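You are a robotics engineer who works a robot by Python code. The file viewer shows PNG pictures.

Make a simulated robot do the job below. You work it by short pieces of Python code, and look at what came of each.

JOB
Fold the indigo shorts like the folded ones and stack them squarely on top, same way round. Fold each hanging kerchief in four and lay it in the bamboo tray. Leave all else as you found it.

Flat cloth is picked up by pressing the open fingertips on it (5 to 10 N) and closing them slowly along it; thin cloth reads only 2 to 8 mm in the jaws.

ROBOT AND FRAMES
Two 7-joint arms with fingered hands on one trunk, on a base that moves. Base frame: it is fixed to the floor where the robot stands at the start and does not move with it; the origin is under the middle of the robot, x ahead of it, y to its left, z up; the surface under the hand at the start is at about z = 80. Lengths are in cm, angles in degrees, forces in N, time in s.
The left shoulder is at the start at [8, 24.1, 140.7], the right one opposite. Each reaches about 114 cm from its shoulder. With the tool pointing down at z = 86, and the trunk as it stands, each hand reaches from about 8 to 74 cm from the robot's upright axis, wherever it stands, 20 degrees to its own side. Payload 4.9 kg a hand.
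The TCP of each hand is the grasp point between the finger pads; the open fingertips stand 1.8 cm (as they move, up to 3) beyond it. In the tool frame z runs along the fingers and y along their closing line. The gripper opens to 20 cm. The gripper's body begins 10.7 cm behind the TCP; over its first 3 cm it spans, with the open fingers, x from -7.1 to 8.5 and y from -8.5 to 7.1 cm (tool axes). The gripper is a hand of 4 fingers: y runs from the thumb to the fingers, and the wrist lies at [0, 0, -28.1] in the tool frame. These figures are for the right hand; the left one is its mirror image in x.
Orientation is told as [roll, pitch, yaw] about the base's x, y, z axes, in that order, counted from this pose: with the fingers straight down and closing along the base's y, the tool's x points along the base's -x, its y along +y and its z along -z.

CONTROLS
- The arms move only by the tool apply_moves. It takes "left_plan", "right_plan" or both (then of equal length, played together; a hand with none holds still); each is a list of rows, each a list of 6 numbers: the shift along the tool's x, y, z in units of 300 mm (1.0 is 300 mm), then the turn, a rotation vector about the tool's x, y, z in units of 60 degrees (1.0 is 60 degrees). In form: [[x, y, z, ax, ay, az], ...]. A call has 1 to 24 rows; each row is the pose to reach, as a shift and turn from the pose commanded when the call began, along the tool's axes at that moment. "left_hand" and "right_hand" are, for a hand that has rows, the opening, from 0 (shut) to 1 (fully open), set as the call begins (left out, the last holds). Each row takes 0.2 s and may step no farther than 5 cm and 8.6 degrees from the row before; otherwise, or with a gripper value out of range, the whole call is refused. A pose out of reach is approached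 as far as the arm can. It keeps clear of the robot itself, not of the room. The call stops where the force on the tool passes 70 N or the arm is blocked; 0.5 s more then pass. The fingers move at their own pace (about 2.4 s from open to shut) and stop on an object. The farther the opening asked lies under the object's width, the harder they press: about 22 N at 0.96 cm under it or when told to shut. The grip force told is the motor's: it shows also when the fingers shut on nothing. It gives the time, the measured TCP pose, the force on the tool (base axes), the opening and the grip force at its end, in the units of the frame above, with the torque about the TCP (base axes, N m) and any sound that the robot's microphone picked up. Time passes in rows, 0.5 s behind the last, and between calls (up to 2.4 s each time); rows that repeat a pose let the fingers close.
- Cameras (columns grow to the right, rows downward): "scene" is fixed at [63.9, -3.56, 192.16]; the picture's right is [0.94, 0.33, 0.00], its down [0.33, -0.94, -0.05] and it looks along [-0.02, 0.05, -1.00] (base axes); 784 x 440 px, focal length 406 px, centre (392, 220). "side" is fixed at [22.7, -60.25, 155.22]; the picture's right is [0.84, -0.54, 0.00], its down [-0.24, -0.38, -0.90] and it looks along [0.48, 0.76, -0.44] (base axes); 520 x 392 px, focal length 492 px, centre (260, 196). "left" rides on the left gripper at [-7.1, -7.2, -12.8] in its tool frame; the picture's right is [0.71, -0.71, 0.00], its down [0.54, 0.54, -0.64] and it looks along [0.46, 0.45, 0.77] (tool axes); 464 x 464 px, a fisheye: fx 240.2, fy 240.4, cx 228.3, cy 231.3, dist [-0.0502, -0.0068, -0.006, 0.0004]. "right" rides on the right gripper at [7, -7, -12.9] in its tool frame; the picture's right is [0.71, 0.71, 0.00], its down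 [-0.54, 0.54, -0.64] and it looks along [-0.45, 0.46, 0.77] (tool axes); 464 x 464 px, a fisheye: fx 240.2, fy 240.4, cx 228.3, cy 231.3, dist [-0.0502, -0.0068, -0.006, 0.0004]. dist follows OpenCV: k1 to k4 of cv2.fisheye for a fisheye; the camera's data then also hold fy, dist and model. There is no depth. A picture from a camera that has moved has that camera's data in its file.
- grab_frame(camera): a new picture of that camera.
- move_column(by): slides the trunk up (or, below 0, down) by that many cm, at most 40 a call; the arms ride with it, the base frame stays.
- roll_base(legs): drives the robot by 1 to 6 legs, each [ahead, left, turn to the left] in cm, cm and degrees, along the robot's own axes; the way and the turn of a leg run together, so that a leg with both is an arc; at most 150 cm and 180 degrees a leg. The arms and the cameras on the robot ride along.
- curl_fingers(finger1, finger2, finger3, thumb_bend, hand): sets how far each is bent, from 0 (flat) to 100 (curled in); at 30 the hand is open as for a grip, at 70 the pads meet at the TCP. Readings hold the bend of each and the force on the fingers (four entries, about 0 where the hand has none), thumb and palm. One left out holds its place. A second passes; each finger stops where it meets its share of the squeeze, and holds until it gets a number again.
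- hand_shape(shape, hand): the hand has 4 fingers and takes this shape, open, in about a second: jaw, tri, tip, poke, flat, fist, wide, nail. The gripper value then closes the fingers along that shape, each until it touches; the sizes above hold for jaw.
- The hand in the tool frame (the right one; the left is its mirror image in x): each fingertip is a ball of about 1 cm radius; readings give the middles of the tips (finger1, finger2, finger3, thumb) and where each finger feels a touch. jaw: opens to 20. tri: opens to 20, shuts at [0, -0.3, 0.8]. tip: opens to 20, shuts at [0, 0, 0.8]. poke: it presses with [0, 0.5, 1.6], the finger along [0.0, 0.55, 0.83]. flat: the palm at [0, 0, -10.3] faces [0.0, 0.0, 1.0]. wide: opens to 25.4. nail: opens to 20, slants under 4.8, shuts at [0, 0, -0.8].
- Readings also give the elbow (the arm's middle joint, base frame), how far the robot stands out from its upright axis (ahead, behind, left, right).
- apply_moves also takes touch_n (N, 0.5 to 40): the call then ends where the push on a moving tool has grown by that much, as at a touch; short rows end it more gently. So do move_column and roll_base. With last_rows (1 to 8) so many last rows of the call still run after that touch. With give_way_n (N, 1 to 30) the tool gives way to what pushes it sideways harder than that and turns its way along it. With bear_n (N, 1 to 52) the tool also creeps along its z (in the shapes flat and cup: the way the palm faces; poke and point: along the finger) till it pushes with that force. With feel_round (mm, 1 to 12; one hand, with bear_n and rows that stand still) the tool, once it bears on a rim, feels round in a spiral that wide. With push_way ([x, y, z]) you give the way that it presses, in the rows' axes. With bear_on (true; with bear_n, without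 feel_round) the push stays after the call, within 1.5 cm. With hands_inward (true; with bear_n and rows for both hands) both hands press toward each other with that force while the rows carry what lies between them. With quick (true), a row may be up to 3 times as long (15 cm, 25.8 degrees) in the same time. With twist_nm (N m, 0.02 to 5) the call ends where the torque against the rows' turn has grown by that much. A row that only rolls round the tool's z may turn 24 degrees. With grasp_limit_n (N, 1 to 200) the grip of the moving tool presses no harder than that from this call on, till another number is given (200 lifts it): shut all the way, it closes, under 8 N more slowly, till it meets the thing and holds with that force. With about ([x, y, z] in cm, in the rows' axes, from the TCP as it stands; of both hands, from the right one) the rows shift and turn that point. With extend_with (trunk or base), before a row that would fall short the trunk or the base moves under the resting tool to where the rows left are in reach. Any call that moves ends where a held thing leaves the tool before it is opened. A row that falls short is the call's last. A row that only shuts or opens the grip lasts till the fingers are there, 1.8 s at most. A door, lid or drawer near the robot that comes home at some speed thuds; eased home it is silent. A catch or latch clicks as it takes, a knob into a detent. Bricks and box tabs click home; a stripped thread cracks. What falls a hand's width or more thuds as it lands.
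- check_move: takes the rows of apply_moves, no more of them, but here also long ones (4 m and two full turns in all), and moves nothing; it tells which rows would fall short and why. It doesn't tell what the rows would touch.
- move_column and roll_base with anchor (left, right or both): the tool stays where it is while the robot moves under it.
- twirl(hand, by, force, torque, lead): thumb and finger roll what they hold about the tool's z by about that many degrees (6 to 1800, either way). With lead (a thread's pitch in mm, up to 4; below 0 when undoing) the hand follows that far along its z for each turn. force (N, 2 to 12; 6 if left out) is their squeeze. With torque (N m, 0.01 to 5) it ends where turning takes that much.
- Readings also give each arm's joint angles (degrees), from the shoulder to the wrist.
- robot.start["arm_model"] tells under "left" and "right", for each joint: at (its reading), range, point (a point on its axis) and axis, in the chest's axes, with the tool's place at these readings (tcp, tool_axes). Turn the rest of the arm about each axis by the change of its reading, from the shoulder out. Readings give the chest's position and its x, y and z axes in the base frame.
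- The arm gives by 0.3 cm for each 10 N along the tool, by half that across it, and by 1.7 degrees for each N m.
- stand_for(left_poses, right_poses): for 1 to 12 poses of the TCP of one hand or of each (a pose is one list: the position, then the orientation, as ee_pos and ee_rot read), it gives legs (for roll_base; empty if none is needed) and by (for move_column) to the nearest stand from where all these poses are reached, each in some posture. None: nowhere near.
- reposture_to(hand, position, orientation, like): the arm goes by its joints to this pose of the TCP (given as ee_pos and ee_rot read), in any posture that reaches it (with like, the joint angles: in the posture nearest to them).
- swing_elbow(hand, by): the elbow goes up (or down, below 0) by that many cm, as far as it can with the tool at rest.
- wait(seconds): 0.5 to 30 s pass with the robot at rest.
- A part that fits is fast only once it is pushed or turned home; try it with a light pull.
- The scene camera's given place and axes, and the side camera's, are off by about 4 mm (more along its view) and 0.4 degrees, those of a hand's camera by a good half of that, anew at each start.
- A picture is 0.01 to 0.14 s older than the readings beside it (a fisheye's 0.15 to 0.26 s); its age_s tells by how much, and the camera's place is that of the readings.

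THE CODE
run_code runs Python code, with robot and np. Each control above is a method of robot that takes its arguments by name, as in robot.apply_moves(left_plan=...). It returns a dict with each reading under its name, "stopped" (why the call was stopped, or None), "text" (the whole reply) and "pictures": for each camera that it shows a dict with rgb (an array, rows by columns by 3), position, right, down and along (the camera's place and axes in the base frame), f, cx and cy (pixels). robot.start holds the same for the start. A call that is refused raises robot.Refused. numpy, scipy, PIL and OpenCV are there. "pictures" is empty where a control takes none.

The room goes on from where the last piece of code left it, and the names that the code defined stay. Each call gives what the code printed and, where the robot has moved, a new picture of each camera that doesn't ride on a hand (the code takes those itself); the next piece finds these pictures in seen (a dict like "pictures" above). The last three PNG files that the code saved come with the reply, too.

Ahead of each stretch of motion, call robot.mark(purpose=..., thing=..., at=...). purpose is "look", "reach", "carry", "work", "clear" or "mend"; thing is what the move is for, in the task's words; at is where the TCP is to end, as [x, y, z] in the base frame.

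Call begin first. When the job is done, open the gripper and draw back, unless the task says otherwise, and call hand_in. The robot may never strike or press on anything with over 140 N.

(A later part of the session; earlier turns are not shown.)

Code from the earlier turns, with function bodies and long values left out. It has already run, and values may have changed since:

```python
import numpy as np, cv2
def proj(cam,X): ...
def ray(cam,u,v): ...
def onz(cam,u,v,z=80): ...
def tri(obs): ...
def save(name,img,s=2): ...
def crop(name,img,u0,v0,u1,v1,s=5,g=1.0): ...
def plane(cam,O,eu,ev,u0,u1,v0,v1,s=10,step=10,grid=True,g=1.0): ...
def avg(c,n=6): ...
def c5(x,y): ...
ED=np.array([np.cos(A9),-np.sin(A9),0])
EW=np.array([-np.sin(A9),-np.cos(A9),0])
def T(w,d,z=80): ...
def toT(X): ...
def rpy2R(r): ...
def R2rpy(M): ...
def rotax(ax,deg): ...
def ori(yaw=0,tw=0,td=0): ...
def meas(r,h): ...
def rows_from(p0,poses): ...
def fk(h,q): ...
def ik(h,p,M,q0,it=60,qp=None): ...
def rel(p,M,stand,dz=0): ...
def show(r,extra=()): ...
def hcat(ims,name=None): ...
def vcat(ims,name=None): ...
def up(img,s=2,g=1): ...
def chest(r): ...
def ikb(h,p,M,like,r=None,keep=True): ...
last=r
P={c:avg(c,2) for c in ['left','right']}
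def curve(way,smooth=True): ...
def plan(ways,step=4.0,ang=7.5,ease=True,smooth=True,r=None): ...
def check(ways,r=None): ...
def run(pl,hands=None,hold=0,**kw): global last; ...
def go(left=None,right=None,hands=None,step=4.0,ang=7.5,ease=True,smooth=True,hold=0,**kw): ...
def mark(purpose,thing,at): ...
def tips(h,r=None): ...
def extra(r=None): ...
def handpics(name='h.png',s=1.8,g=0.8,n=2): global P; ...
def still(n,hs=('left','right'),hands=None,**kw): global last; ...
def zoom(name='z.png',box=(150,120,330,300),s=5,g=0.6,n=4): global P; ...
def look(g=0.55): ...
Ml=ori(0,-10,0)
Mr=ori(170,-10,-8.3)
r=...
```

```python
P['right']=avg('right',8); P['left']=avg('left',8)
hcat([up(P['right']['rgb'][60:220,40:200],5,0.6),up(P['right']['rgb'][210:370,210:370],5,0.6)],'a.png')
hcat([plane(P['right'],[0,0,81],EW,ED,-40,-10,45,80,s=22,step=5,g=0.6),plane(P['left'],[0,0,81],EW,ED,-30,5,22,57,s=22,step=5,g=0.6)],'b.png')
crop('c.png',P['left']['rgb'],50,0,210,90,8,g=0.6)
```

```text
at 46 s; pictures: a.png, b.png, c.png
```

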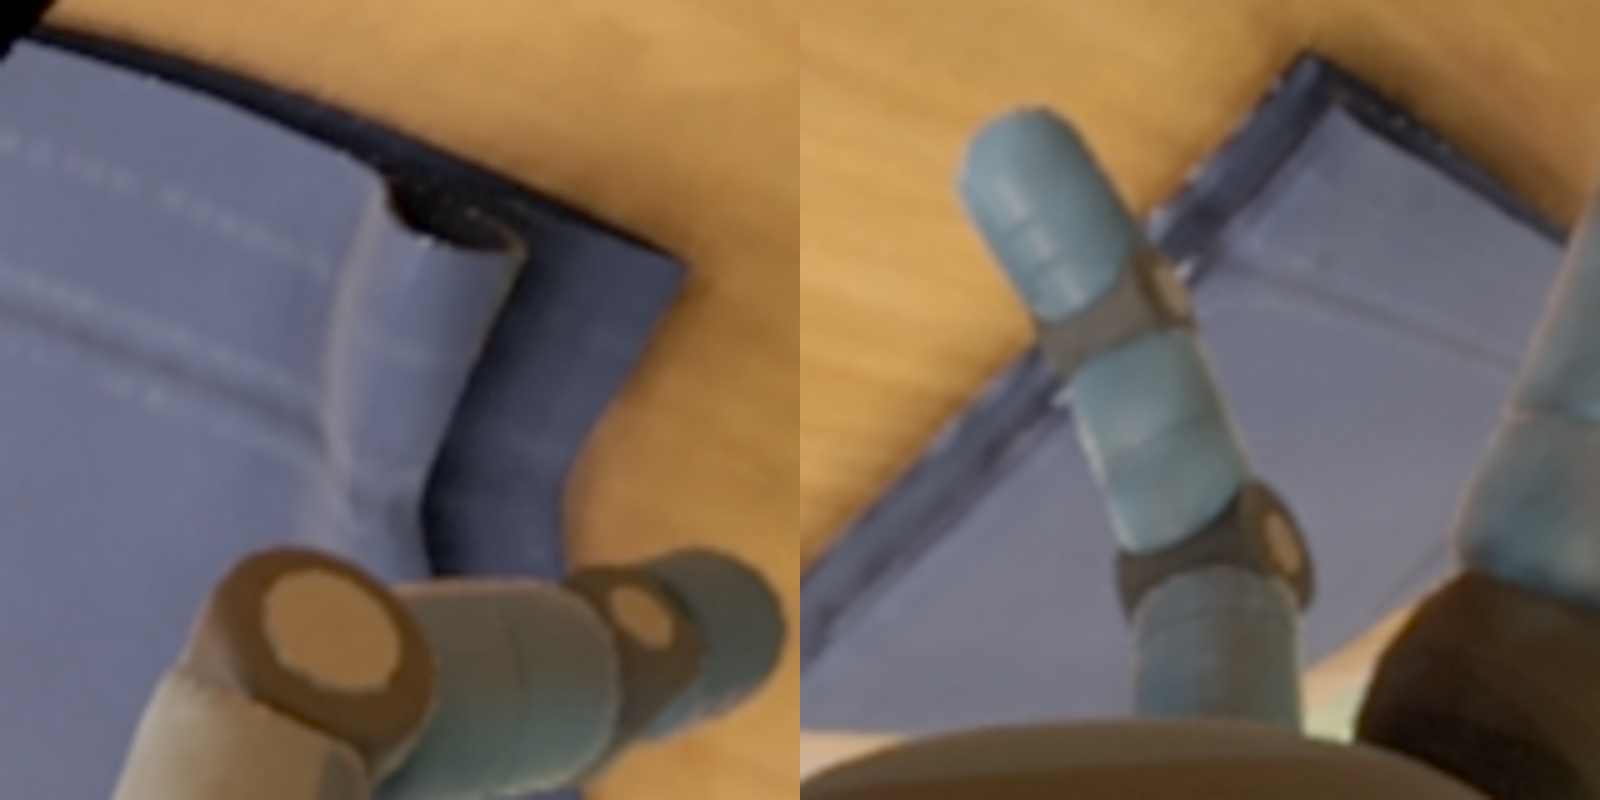

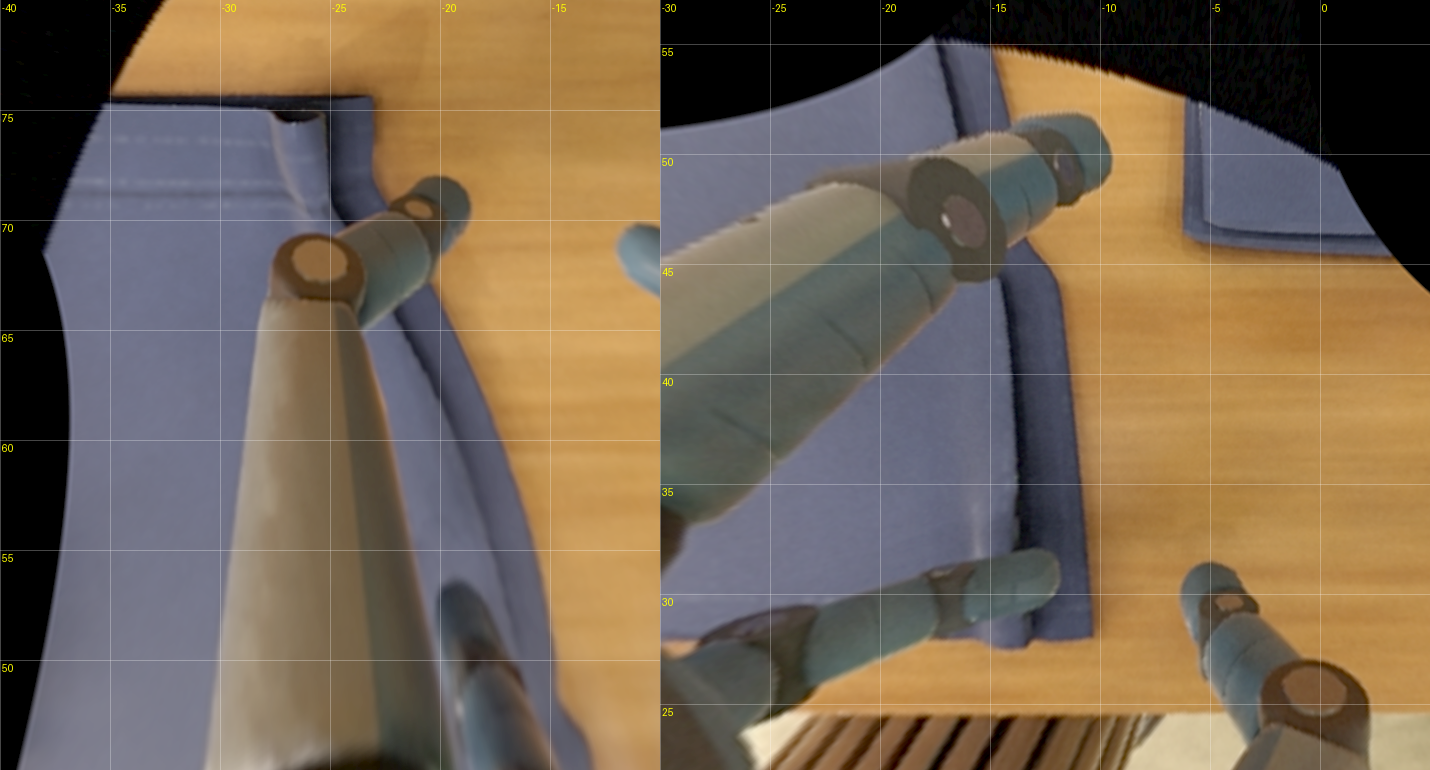

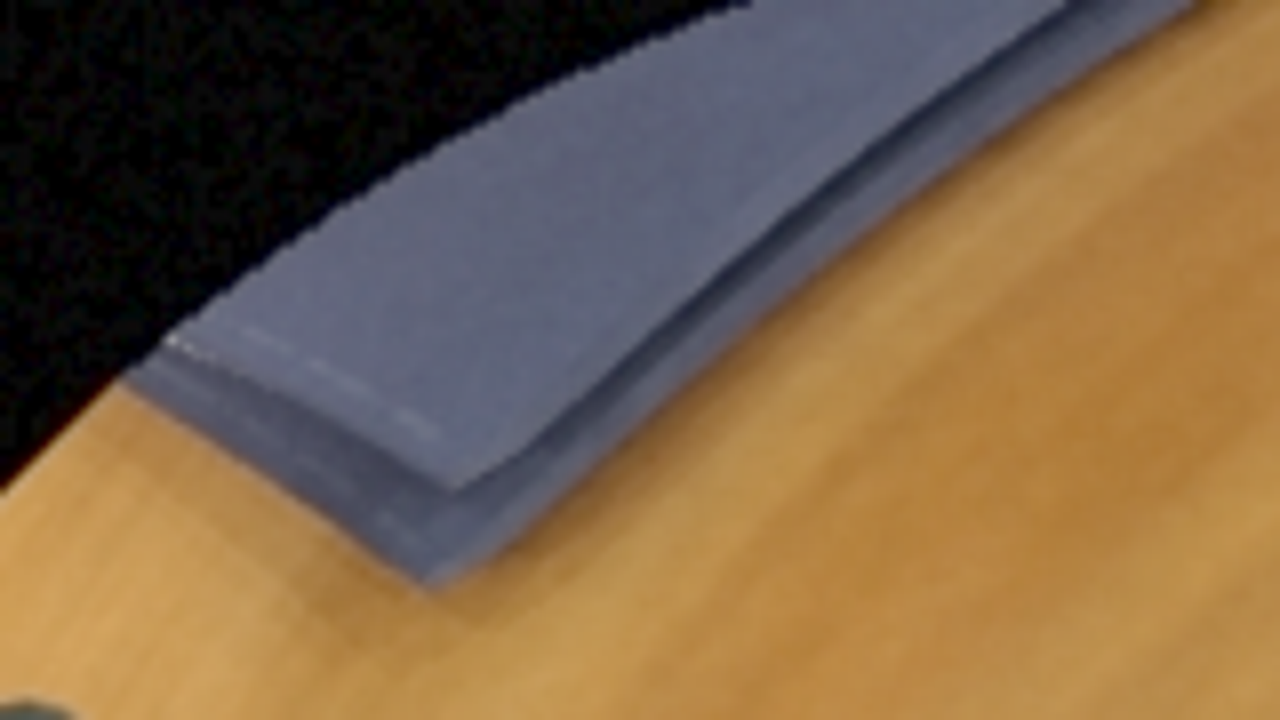

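```python
Mr=ori(175,-10,-4); print([toT(Mr@np.array(p)) for p in [[0,-3.5,.8],[0,3.5,.8],[-14.6,0,-1.3],[14.6,0,-1.3]]])
mark('mend','indigo shorts',T(-18,72.6,85))
r=go(right=[(T(-23,72.3,86),Mr),(T(-26.4,72.8,84.8),Mr),(T(-26.2,72.8,83.15),Mr),(T(-23,72.8,83.1),Mr),(T(-20,72.8,83.1),Mr),(T(-17.5,72.3,85.5),Mr)],step=1.8)
show(r)
P['right']=avg('right',6); P['scene']=avg('scene',4)
hcat([up(P['right']['rgb'][60:260,40:240],4,0.6),plane(P['right'],[0,0,81],EW,ED,-45,-10,45,80,s=22,step=5,g=0.6)],'a.png')
```

```text
[array([-3.3 ,  0.38, -1.37]), array([ 3.57, -0.27, -0.2 ]), array([ -1.39, -14.59,   0.05]), array([ 0.94, 14.41,  2.51])]
t 49.1 stopped None
  left [-8.09 31.8  85.55] rot [-10.1, -0.3, -8.8] F [0.2, 0.4, -0.8] gap 4.94 grip 0.1
  right [-17.54  72.21  85.53] rot [9.7, 5.0, 166.5] F [3.6, 6.1, -1.9] gap 5.15 grip 0.0
at 49 s; pictures: scene, side, a.png
```

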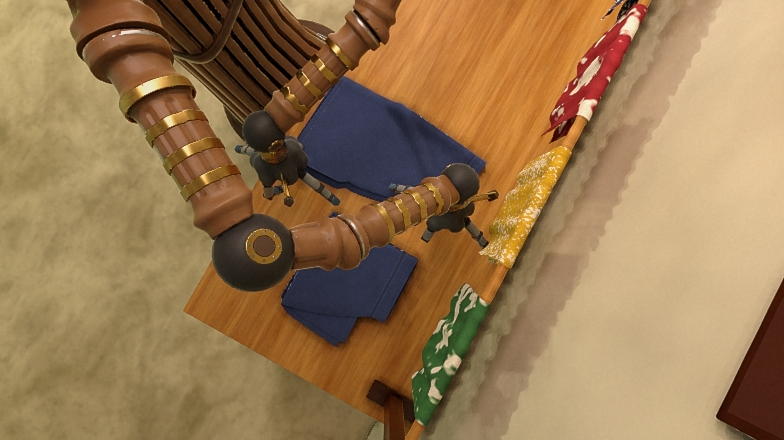

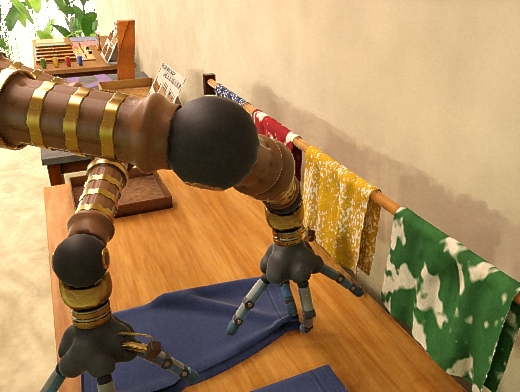

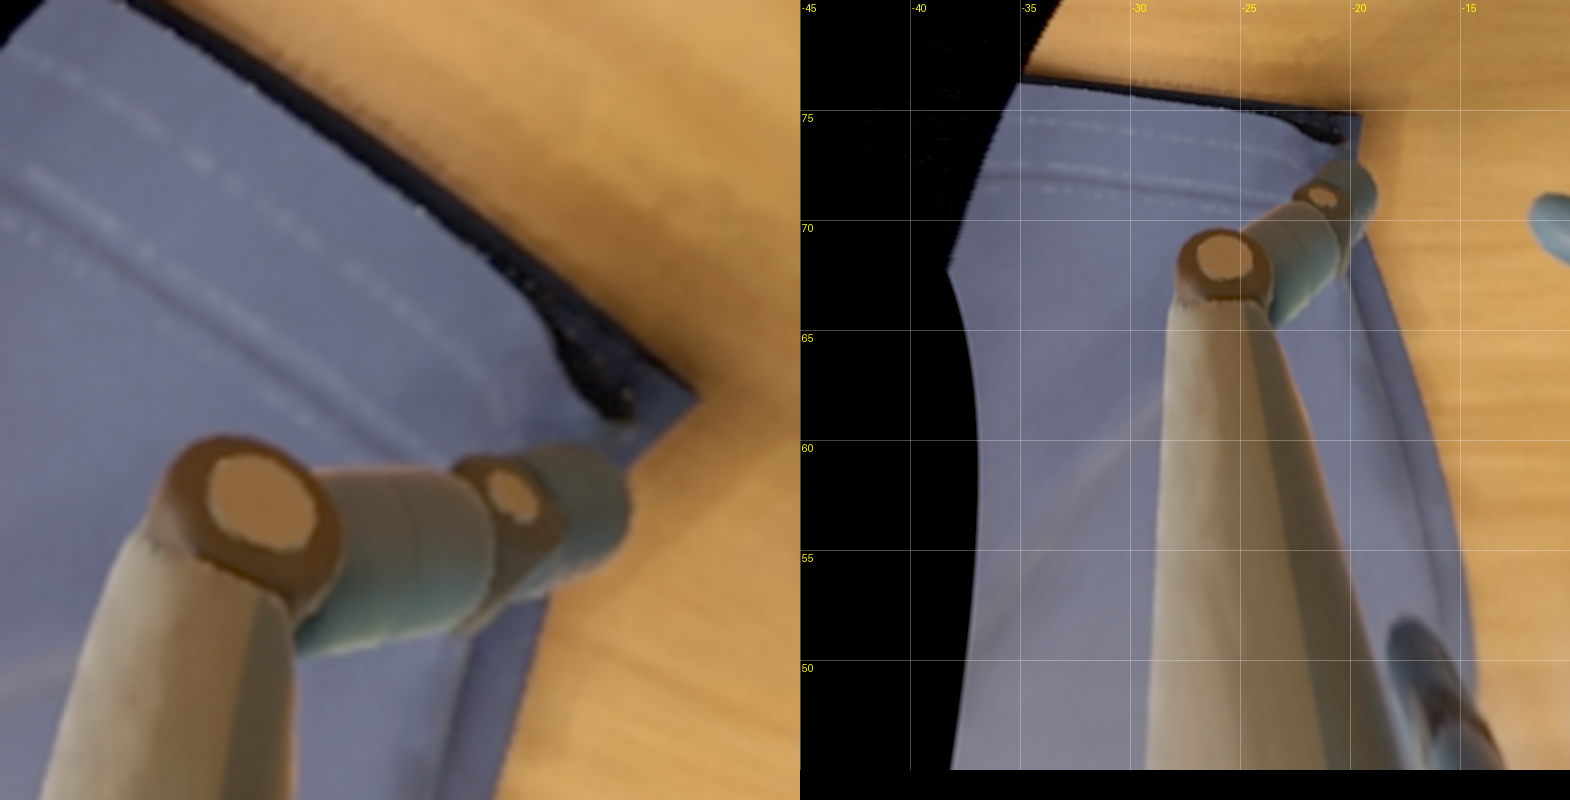

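```python
plane(P['scene'],[0,0,81],EW,ED,-50,30,20,82,s=18,step=5,g=0.55).save('b.png')
P['side']=avg('side',4)
crop('a.png',P['side']['rgb'],60,240,360,392,5,g=0.55)
```

```text
at 49 s; pictures: b.png, a.png
```

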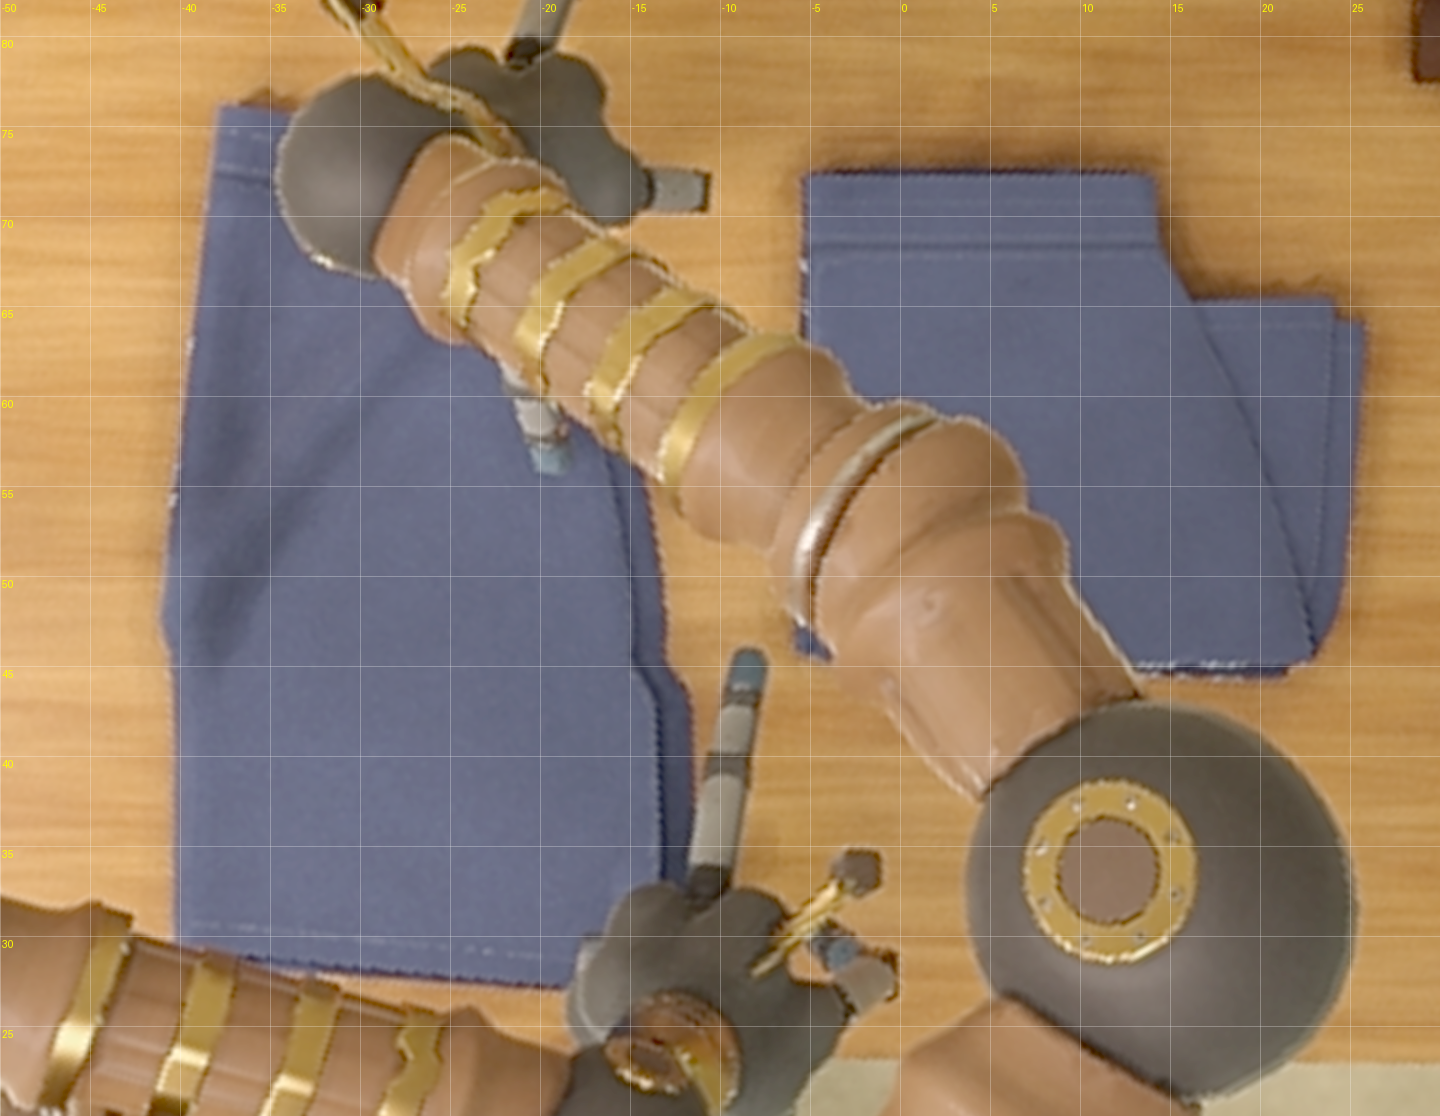

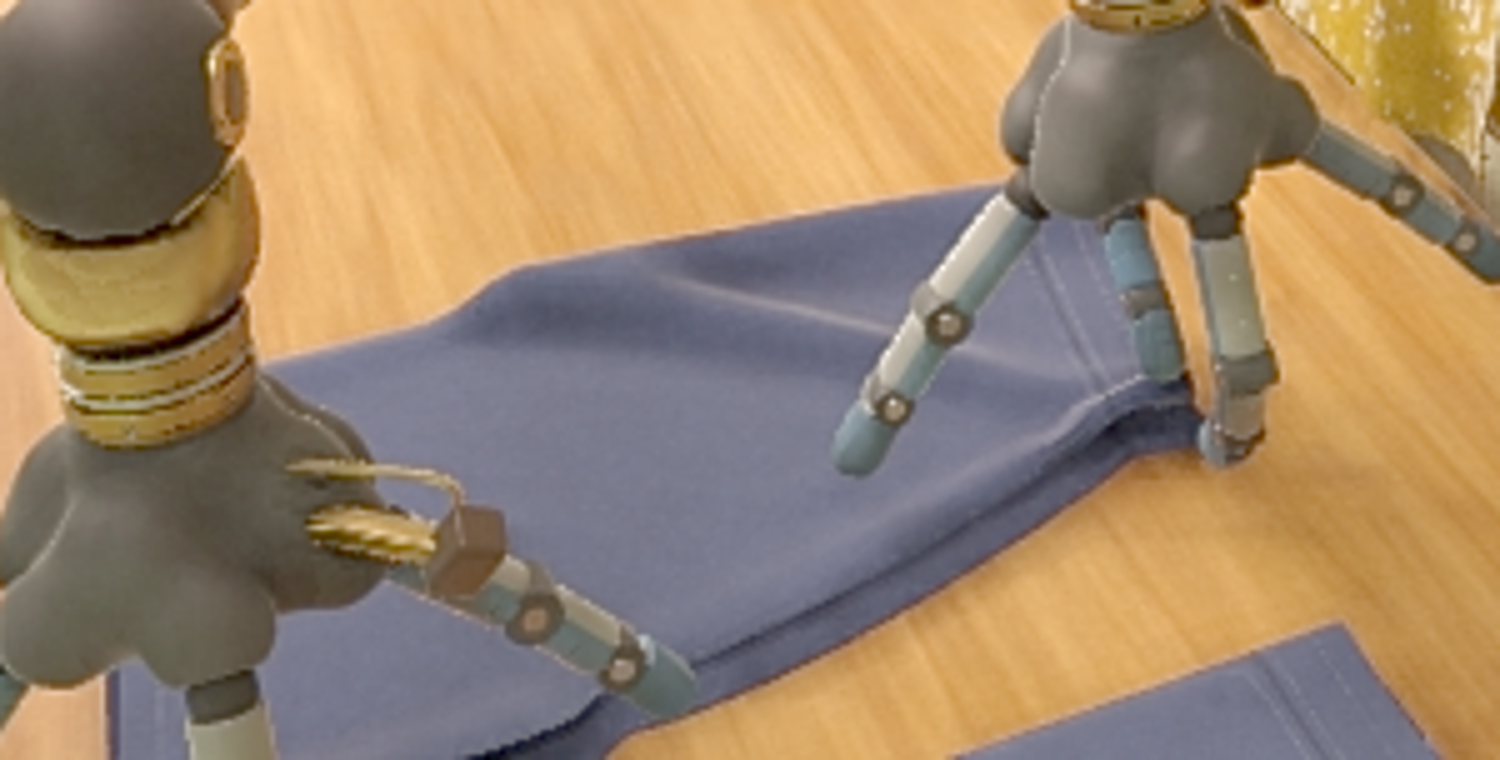

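```python
lib4 = r'''
def hand_spheres(h,p,M,gap=5,spare=14.6):
    sx=1 if h=='right' else -1; S=[]
    def seg(a,b,r0,r1,n=7):
        for t in np.linspace(0,1,n): S.append((np.array(a)*(1-t)+np.array(b)*t,r0*(1-t)+r1*t))
    zs=np.interp(spare,[11.5,14,14.6],[0.65,-0.7,-1.3])
    for s in (1,-1):
        seg([s*5.5,0,-10.8],[s*spare,0,zs],1.5,1.05,10)
        y=gap/2+1; k=[0,s*(5.2+y*0.55),-3.6]
        seg([0,s*5.5,-10.8],k,1.5,1.45); seg(k,[0,s*y,0.8],1.4,1.0)
    S.append((np.array([0,0,-14.]),6.0)); 
    for a in range(4): S.append((np.array([4.3*np.cos(a*np.pi/2),4.3*np.sin(a*np.pi/2),-13]),2.9))
    S.append((np.array([0,0,-21.]),4.2)); S.append((np.array([0,0,-28.]),5.2)); S.append((np.array([sx*7.3,-7.3,-13.3]),1.7))
    return np.array([p+M@c for c,r in S]),np.array([r for c,r in S])
def clear2(pl,gap=5,spare=14.6):
    out=[]
    for (pL,ML),(pR,MR) in zip(pl['left'],pl['right']):
        a,ra=hand_spheres('left',pL,ML,gap,spare); b,rb=hand_spheres('right',pR,MR,gap,spare)
        out.append((np.linalg.norm(a[:,None]-b[None],axis=2)-ra[:,None]-rb[None]).min())
    return np.round(out,1)
def lowest(h,poses,gap=5,spare=14.6):
    out=[]
    for p,M in poses:
        a,ra=hand_spheres(h,p,M,gap,spare); out.append((a[:,2]-ra).min())
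    return np.round(out,1)
def checkpl(pl,n=24):
    k=len(next(iter(pl.values()))); idx=np.unique(np.linspace(0,k-1,min(n,k)).round().astype(int))
    res=robot.check_move(**{h+'_plan':rows_from(meas(last,h),[v[i] for i in idx]) for h,v in pl.items()})
    print([l for l in res['text'].split('\n') if 'fingertips' not in l]); return res
'''
open('lib4.py','w').write(lib4); exec(lib4)
ways=dict(left=[(T(-17,33,89),ori(25,-5)),(T(-32,40,89.5),ori(65)),(T(-38,47,87.5),ori(92)),(T(-38.3,48.7,85.5),ori(97))],
          right=[(T(-16,67,88),ori(160,-5)),(T(-15,59,89),ori(125)),(T(-16.5,50,87.5),ori(100)),(T(-18,47,85.5),ori(97))])
pl=plan(ways); print(len(pl['left']),clear2(pl)); checkpl(pl)
check(dict(left=ways['left']+[(T(-38.3,48.7,82.3),ori(97)),(T(-38.3,48,113),ori(102))],right=ways['right']+[(T(-18,47,82.3),ori(97)),(T(-18,48,113),ori(102))]));
```

```text
15 [12.1  9.3  6.7  5.3  6.1  7.9  9.2  6.1  3.8  2.5  2.9  3.2 -0.4 -0.2
  1.6]
['every row is in reach']
every row is in reach
left fingertips at the last pose, as now bent (base frame): [[52.7, 44.9, 114.2], [50.0, 30.2, 112.1], [54.2, 16.1, 114.0], [57.0, 30.5, 112.1]]
right fingertips at the last pose, as now bent (base frame): [[51.1, -4.4, 114.3], [46.8, 10.0, 112.2], [49.4, 24.7, 114.4], [53.6, 10.4, 112.3]]
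at 49 s; pictures: scene, side
```

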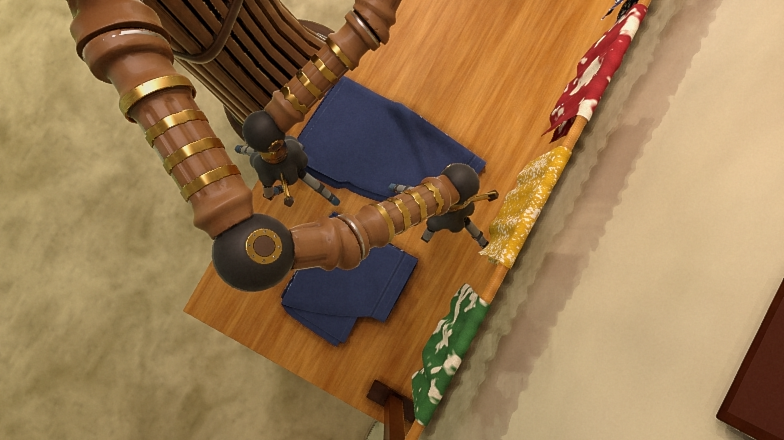

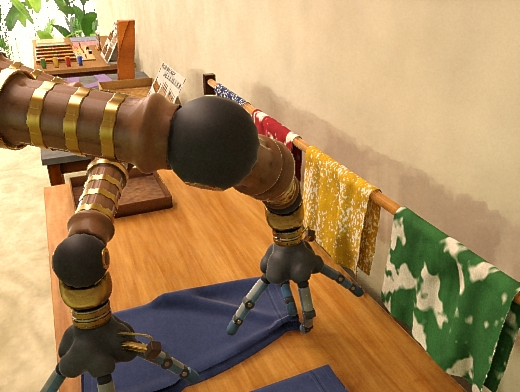

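```python
ways=dict(left=[(T(-17,32.5,89),ori(14,-5)),(T(-32,37,89.5),ori(42)),(T(-37.8,45,87.5),ori(64)),(T(-38.3,48.7,85.5),ori(73))],
          right=[(T(-16.5,67,88),ori(155,-5)),(T(-16.5,59,89),ori(112)),(T(-18,51,87.5),ori(80)),(T(-18.5,47,85.5),ori(73))])
pl=plan(ways); print(len(pl['left']),clear2(pl)); checkpl(pl)
c=clear2(pl)
if c.min()>1.0:
    mark('reach','indigo shorts',T(-18.5,47,82.3))
    r=run(pl,hands=dict(left=0.25,right=0.25)); show(r)
    handpics(g=0.6)
    hcat([plane(P['left'],[0,0,81],EW,ED,-50,-5,25,80,s=16,step=5,g=0.6),plane(P['right'],[0,0,81],EW,ED,-50,-5,25,80,s=16,step=5,g=0.6)],'a.png')
    print(tips('left'),tips('right'))
```

```text
16 [12.3  9.7  6.8  5.1  4.7  5.2  6.5  8.3  9.7  9.   6.4  3.8  2.   1.4
  1.7  1.6]
['every row is in reach']
t 52.9 stopped None
  left [-38.29  48.68  85.4 ] rot [0.3, 0.1, 64.0] F [1.0, -0.8, 1.0] gap 4.94 grip 0.0
  right [-18.43  47.07  85.5 ] rot [0.0, -0.2, 64.3] F [1.4, 3.3, -0.6] gap 5.15 grip 0.0
[[-52.13  52.95  86.62]
 [-39.32  45.27  84.57]
 [-24.68  44.53  86.53]
 [-37.26  52.01  84.6 ]] [[ -4.44  42.83  86.69]
 [-19.46  43.68  84.83]
 [-32.3   51.23  86.99]
 [-17.49  50.29  84.7 ]]
at 53 s; pictures: scene, side, h.png, a.png
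```

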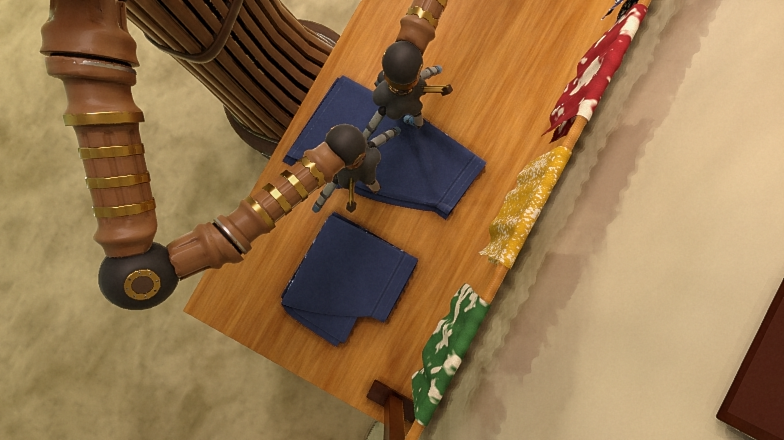

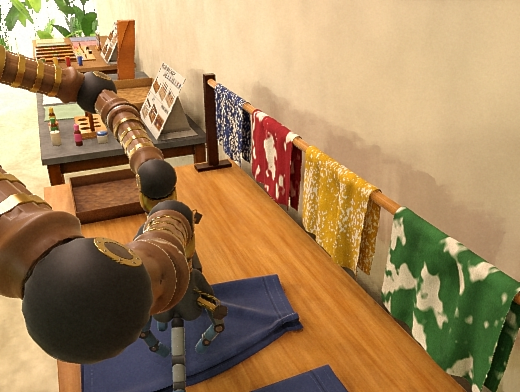

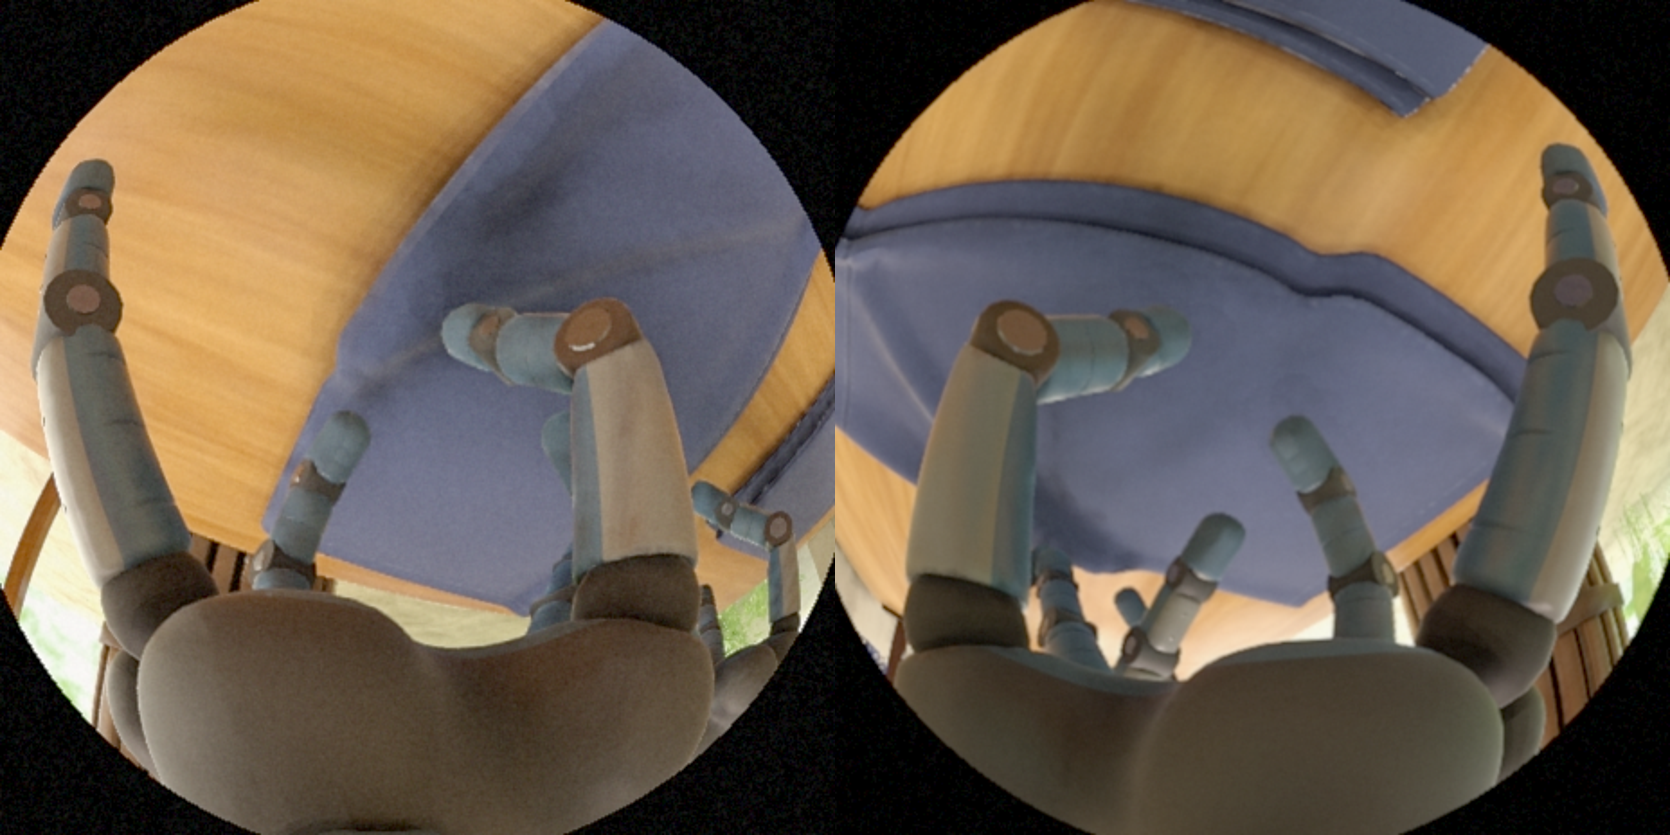

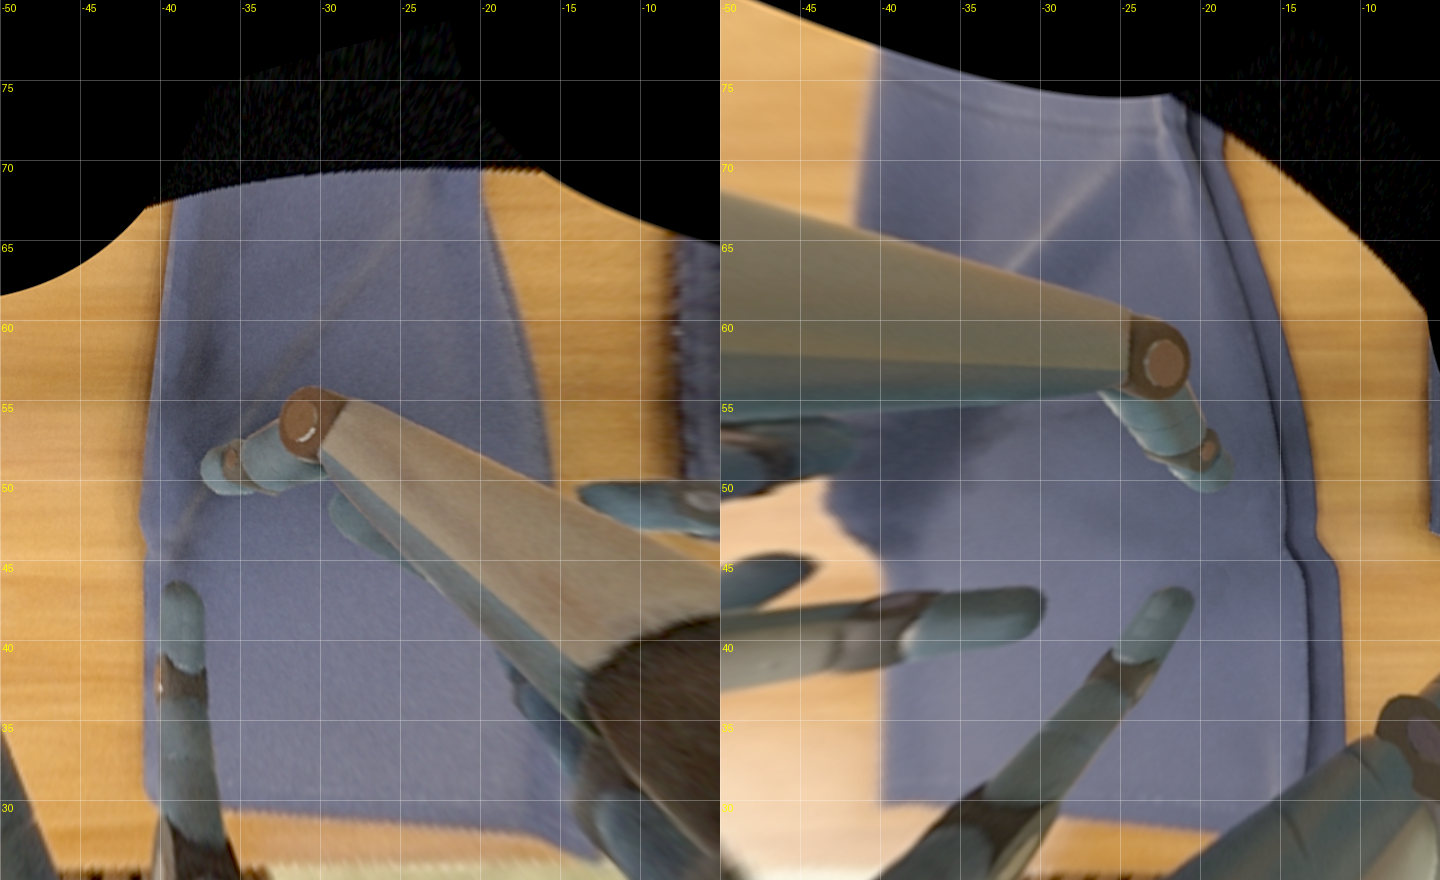

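```python
r=go(left=[(T(-37.7,48.6,83.0),ori(73))],right=[(T(-18.0,47,83.0),ori(73))],step=1.3,ease=False,hold=6,bear_n=9)
show(r,['mean force'])
r=still(9,hands=dict(left=0,right=0),bear_n=9,grasp_limit_n=7.5)
show(r,['fingertips','mean force']); print(extra())
zoom(box=(130,100,350,320),s=3.7)
```

```text
t 55.0 stopped None
  left [-37.7   48.62  82.2 ] rot [-0.3, 0.1, 64.0] F [1.6, 0.3, 8.5] gap 5.1 grip 0.1
       mean force [1.77, -0.36, 5.33]
  right [-17.99  46.98  82.09] rot [-0.3, 0.1, 63.8] F [0.9, 3.6, 8.1] gap 4.99 grip 0.7
       mean force [1.37, 3.96, 6.13]
t 57.3 stopped None
  left [-37.67  48.55  82.22] rot [-0.3, 0.1, 64.0] F [0.4, 0.5, 9.2] gap 1.82 grip 1.3
       fingertips [[-14.49, -0.03, -1.25], [0.02, 1.1, 0.72], [14.56, 0.02, -1.28], [0.0, -2.58, 0.78]]
       mean force [1.35, -0.17, 8.69]
  right [-17.98  47.07  81.86] rot [-0.6, -0.2, 63.8] F [3.1, 3.5, 9.9] gap 4.24 grip 7.5
       fingertips [[11.56, 0.01, 0.6], [-0.06, 2.14, 0.29], [-11.94, -0.04, 0.46], [0.04, -2.32, 0.41]]
       mean force [2.32, 3.45, 7.5]
["left joints allow a turn about the tool's z of: [250.0, -140.0]", "right joints allow a turn about the tool's z of: [120.0, -280.0]"]
at 58 s; pictures: scene, side, z.png
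```

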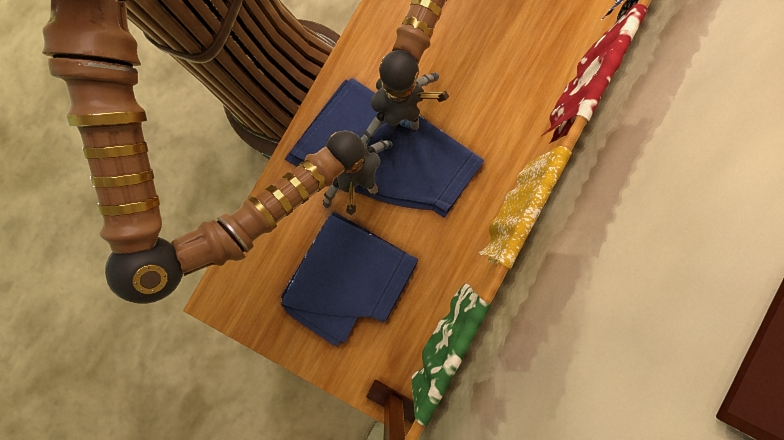

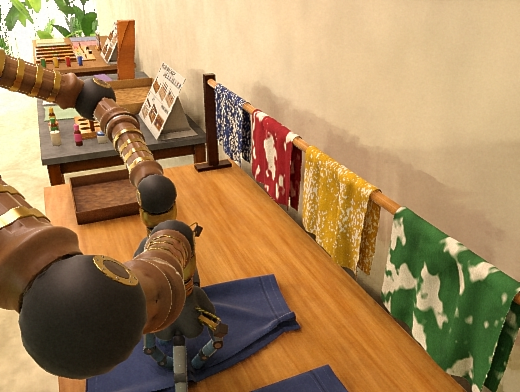

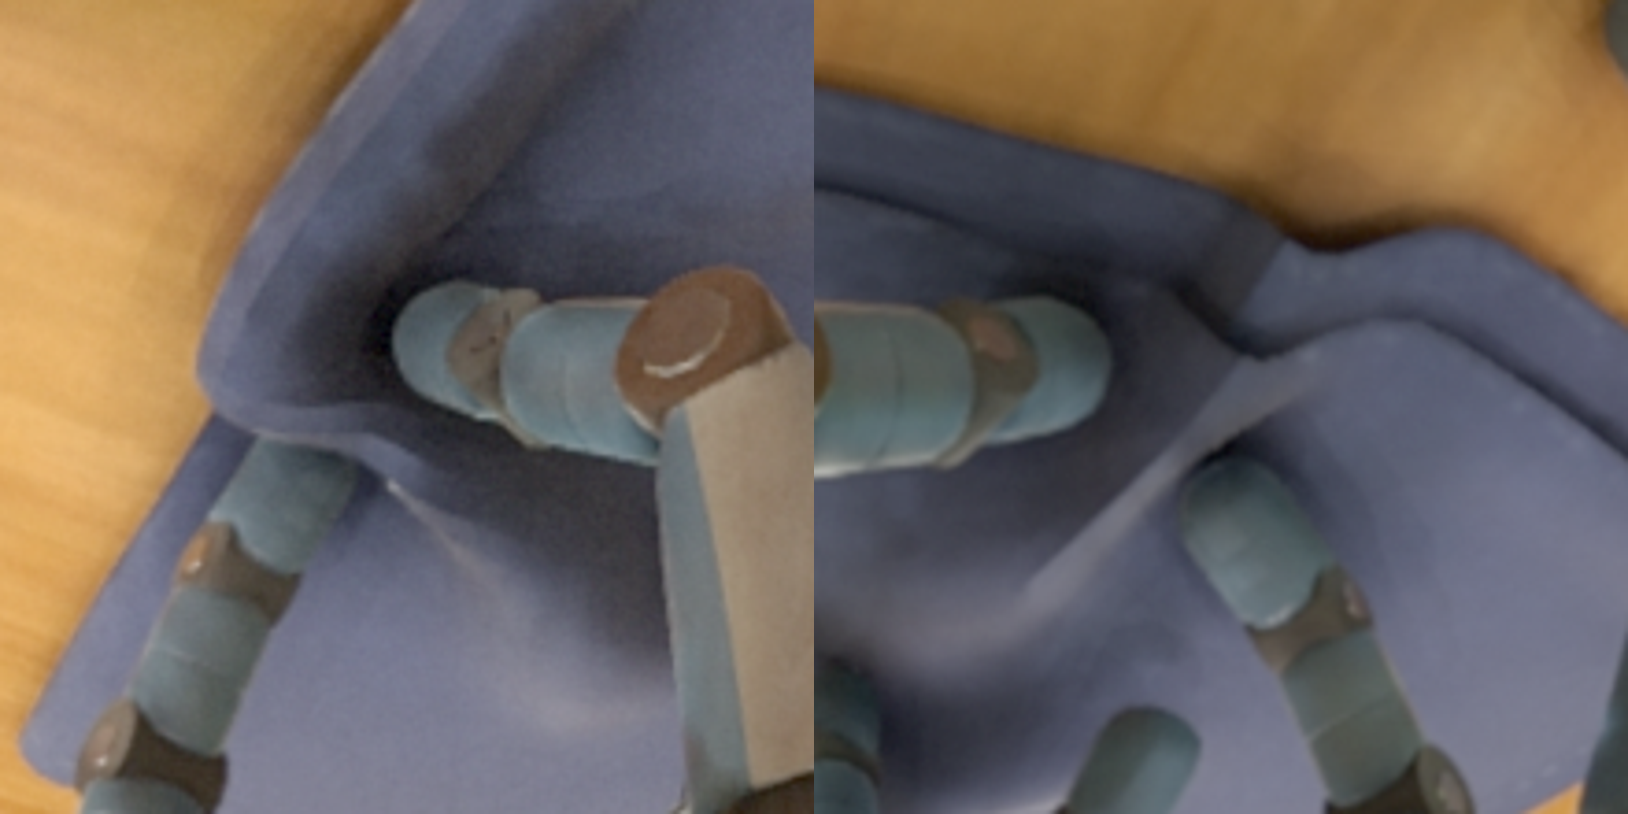

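```python
r=still(5,hands=dict(left=0,right=0),bear_n=7,grasp_limit_n=18)
show(r,['fingertips','mean force','bend','finger forces']); print(extra())
zoom(box=(130,100,350,320),s=3.7)
```

```text
t 59.3 stopped None
  left [-37.62  48.63  81.98] rot [-0.6, 0.2, 64.0] F [3.0, -1.4, 6.5] gap 1.61 grip 17.8
       fingertips [[-11.64, -0.02, 0.62], [0.07, 0.36, 0.41], [11.59, -0.03, 0.57], [0.08, -1.97, 0.6]]
       mean force [2.67, -1.47, 5.78]
       bend [26.0, 73.0, 26.0, 64.0]
       finger forces [0.0, 0.1, 0.0, 0.1, 0.0, 0.0]
  right [-18.02  47.01  81.86] rot [-0.4, -0.3, 63.8] F [1.1, 4.9, 12.7] gap 1.95 grip 18.0
       fingertips [[11.56, 0.01, 0.6], [0.04, 0.83, 0.2], [-11.89, 0.03, 0.51], [0.06, -1.31, 0.41]]
       mean force [1.96, 4.49, 6.86]
       bend [26.0, 72.0, 24.0, 66.0]
       finger forces [0.1, 0.1, 0.1, 0.0, 0.1, 0.0]
["left joints allow a turn about the tool's z of: [250.0, -140.0]", "right joints allow a turn about the tool's z of: [120.0, -280.0]"]
at 59 s; pictures: scene, side, z.png
```

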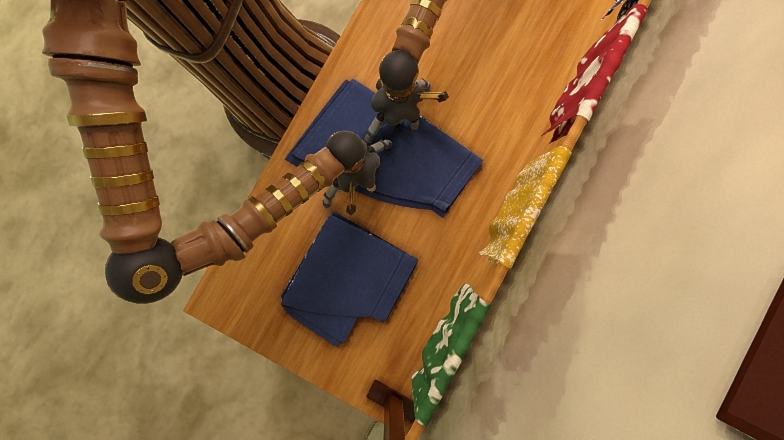

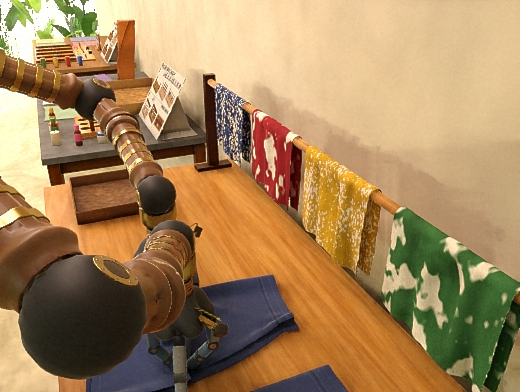

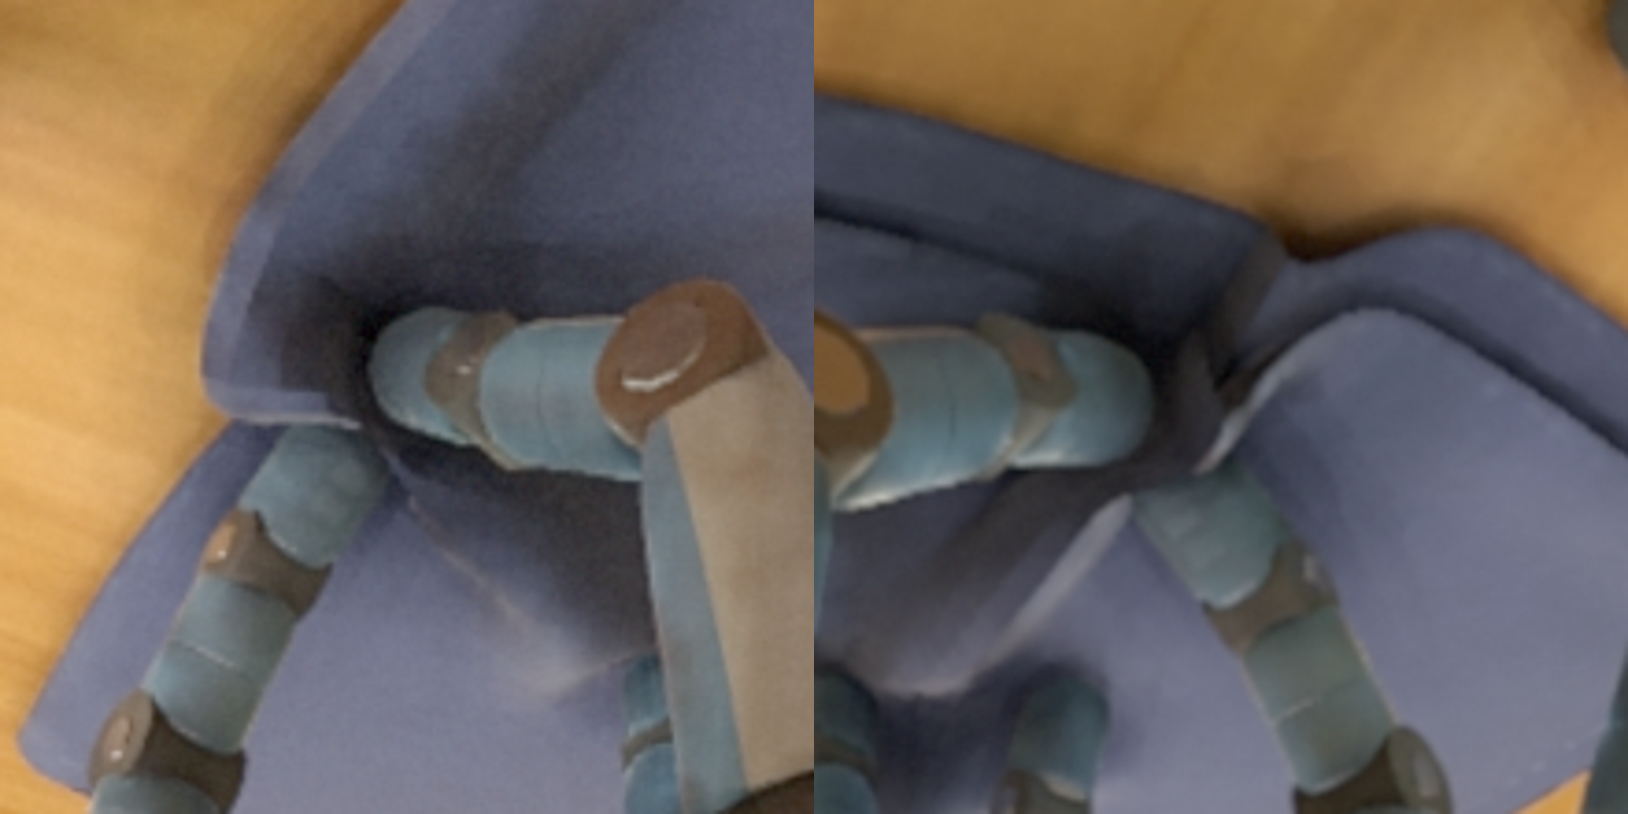

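```python
mark('carry','indigo shorts',T(17.5,45.5,85))
r=go(left=[(T(-37.7,48.4,93),ori(74))],right=[(T(-17.9,47.2,93),ori(74))],step=2.0)
show(r,['fingertips']); print(extra())
look()
```

```text
t 61.2 stopped None
  left [-37.73  48.42  92.72] rot [0.6, -0.3, 65.0] F [0.9, -1.7, -0.9] gap 1.59 grip 17.4
       fingertips [[-11.64, -0.02, 0.62], [0.07, 0.36, 0.41], [11.59, -0.03, 0.57], [0.08, -1.97, 0.6]]
  right [-17.9   47.21  92.52] rot [0.4, 0.5, 64.8] F [0.4, 5.5, -1.1] gap 1.87 grip 18.0
       fingertips [[11.56, 0.01, 0.6], [0.04, 0.85, 0.27], [-11.56, 0.04, 0.58], [-0.03, -1.27, 0.46]]
["left joints allow a turn about the tool's z of: [250.0, -120.0]", "right joints allow a turn about the tool's z of: [110.0, -280.0]"]
at 61 s; pictures: scene, side, a.png, h.png
```

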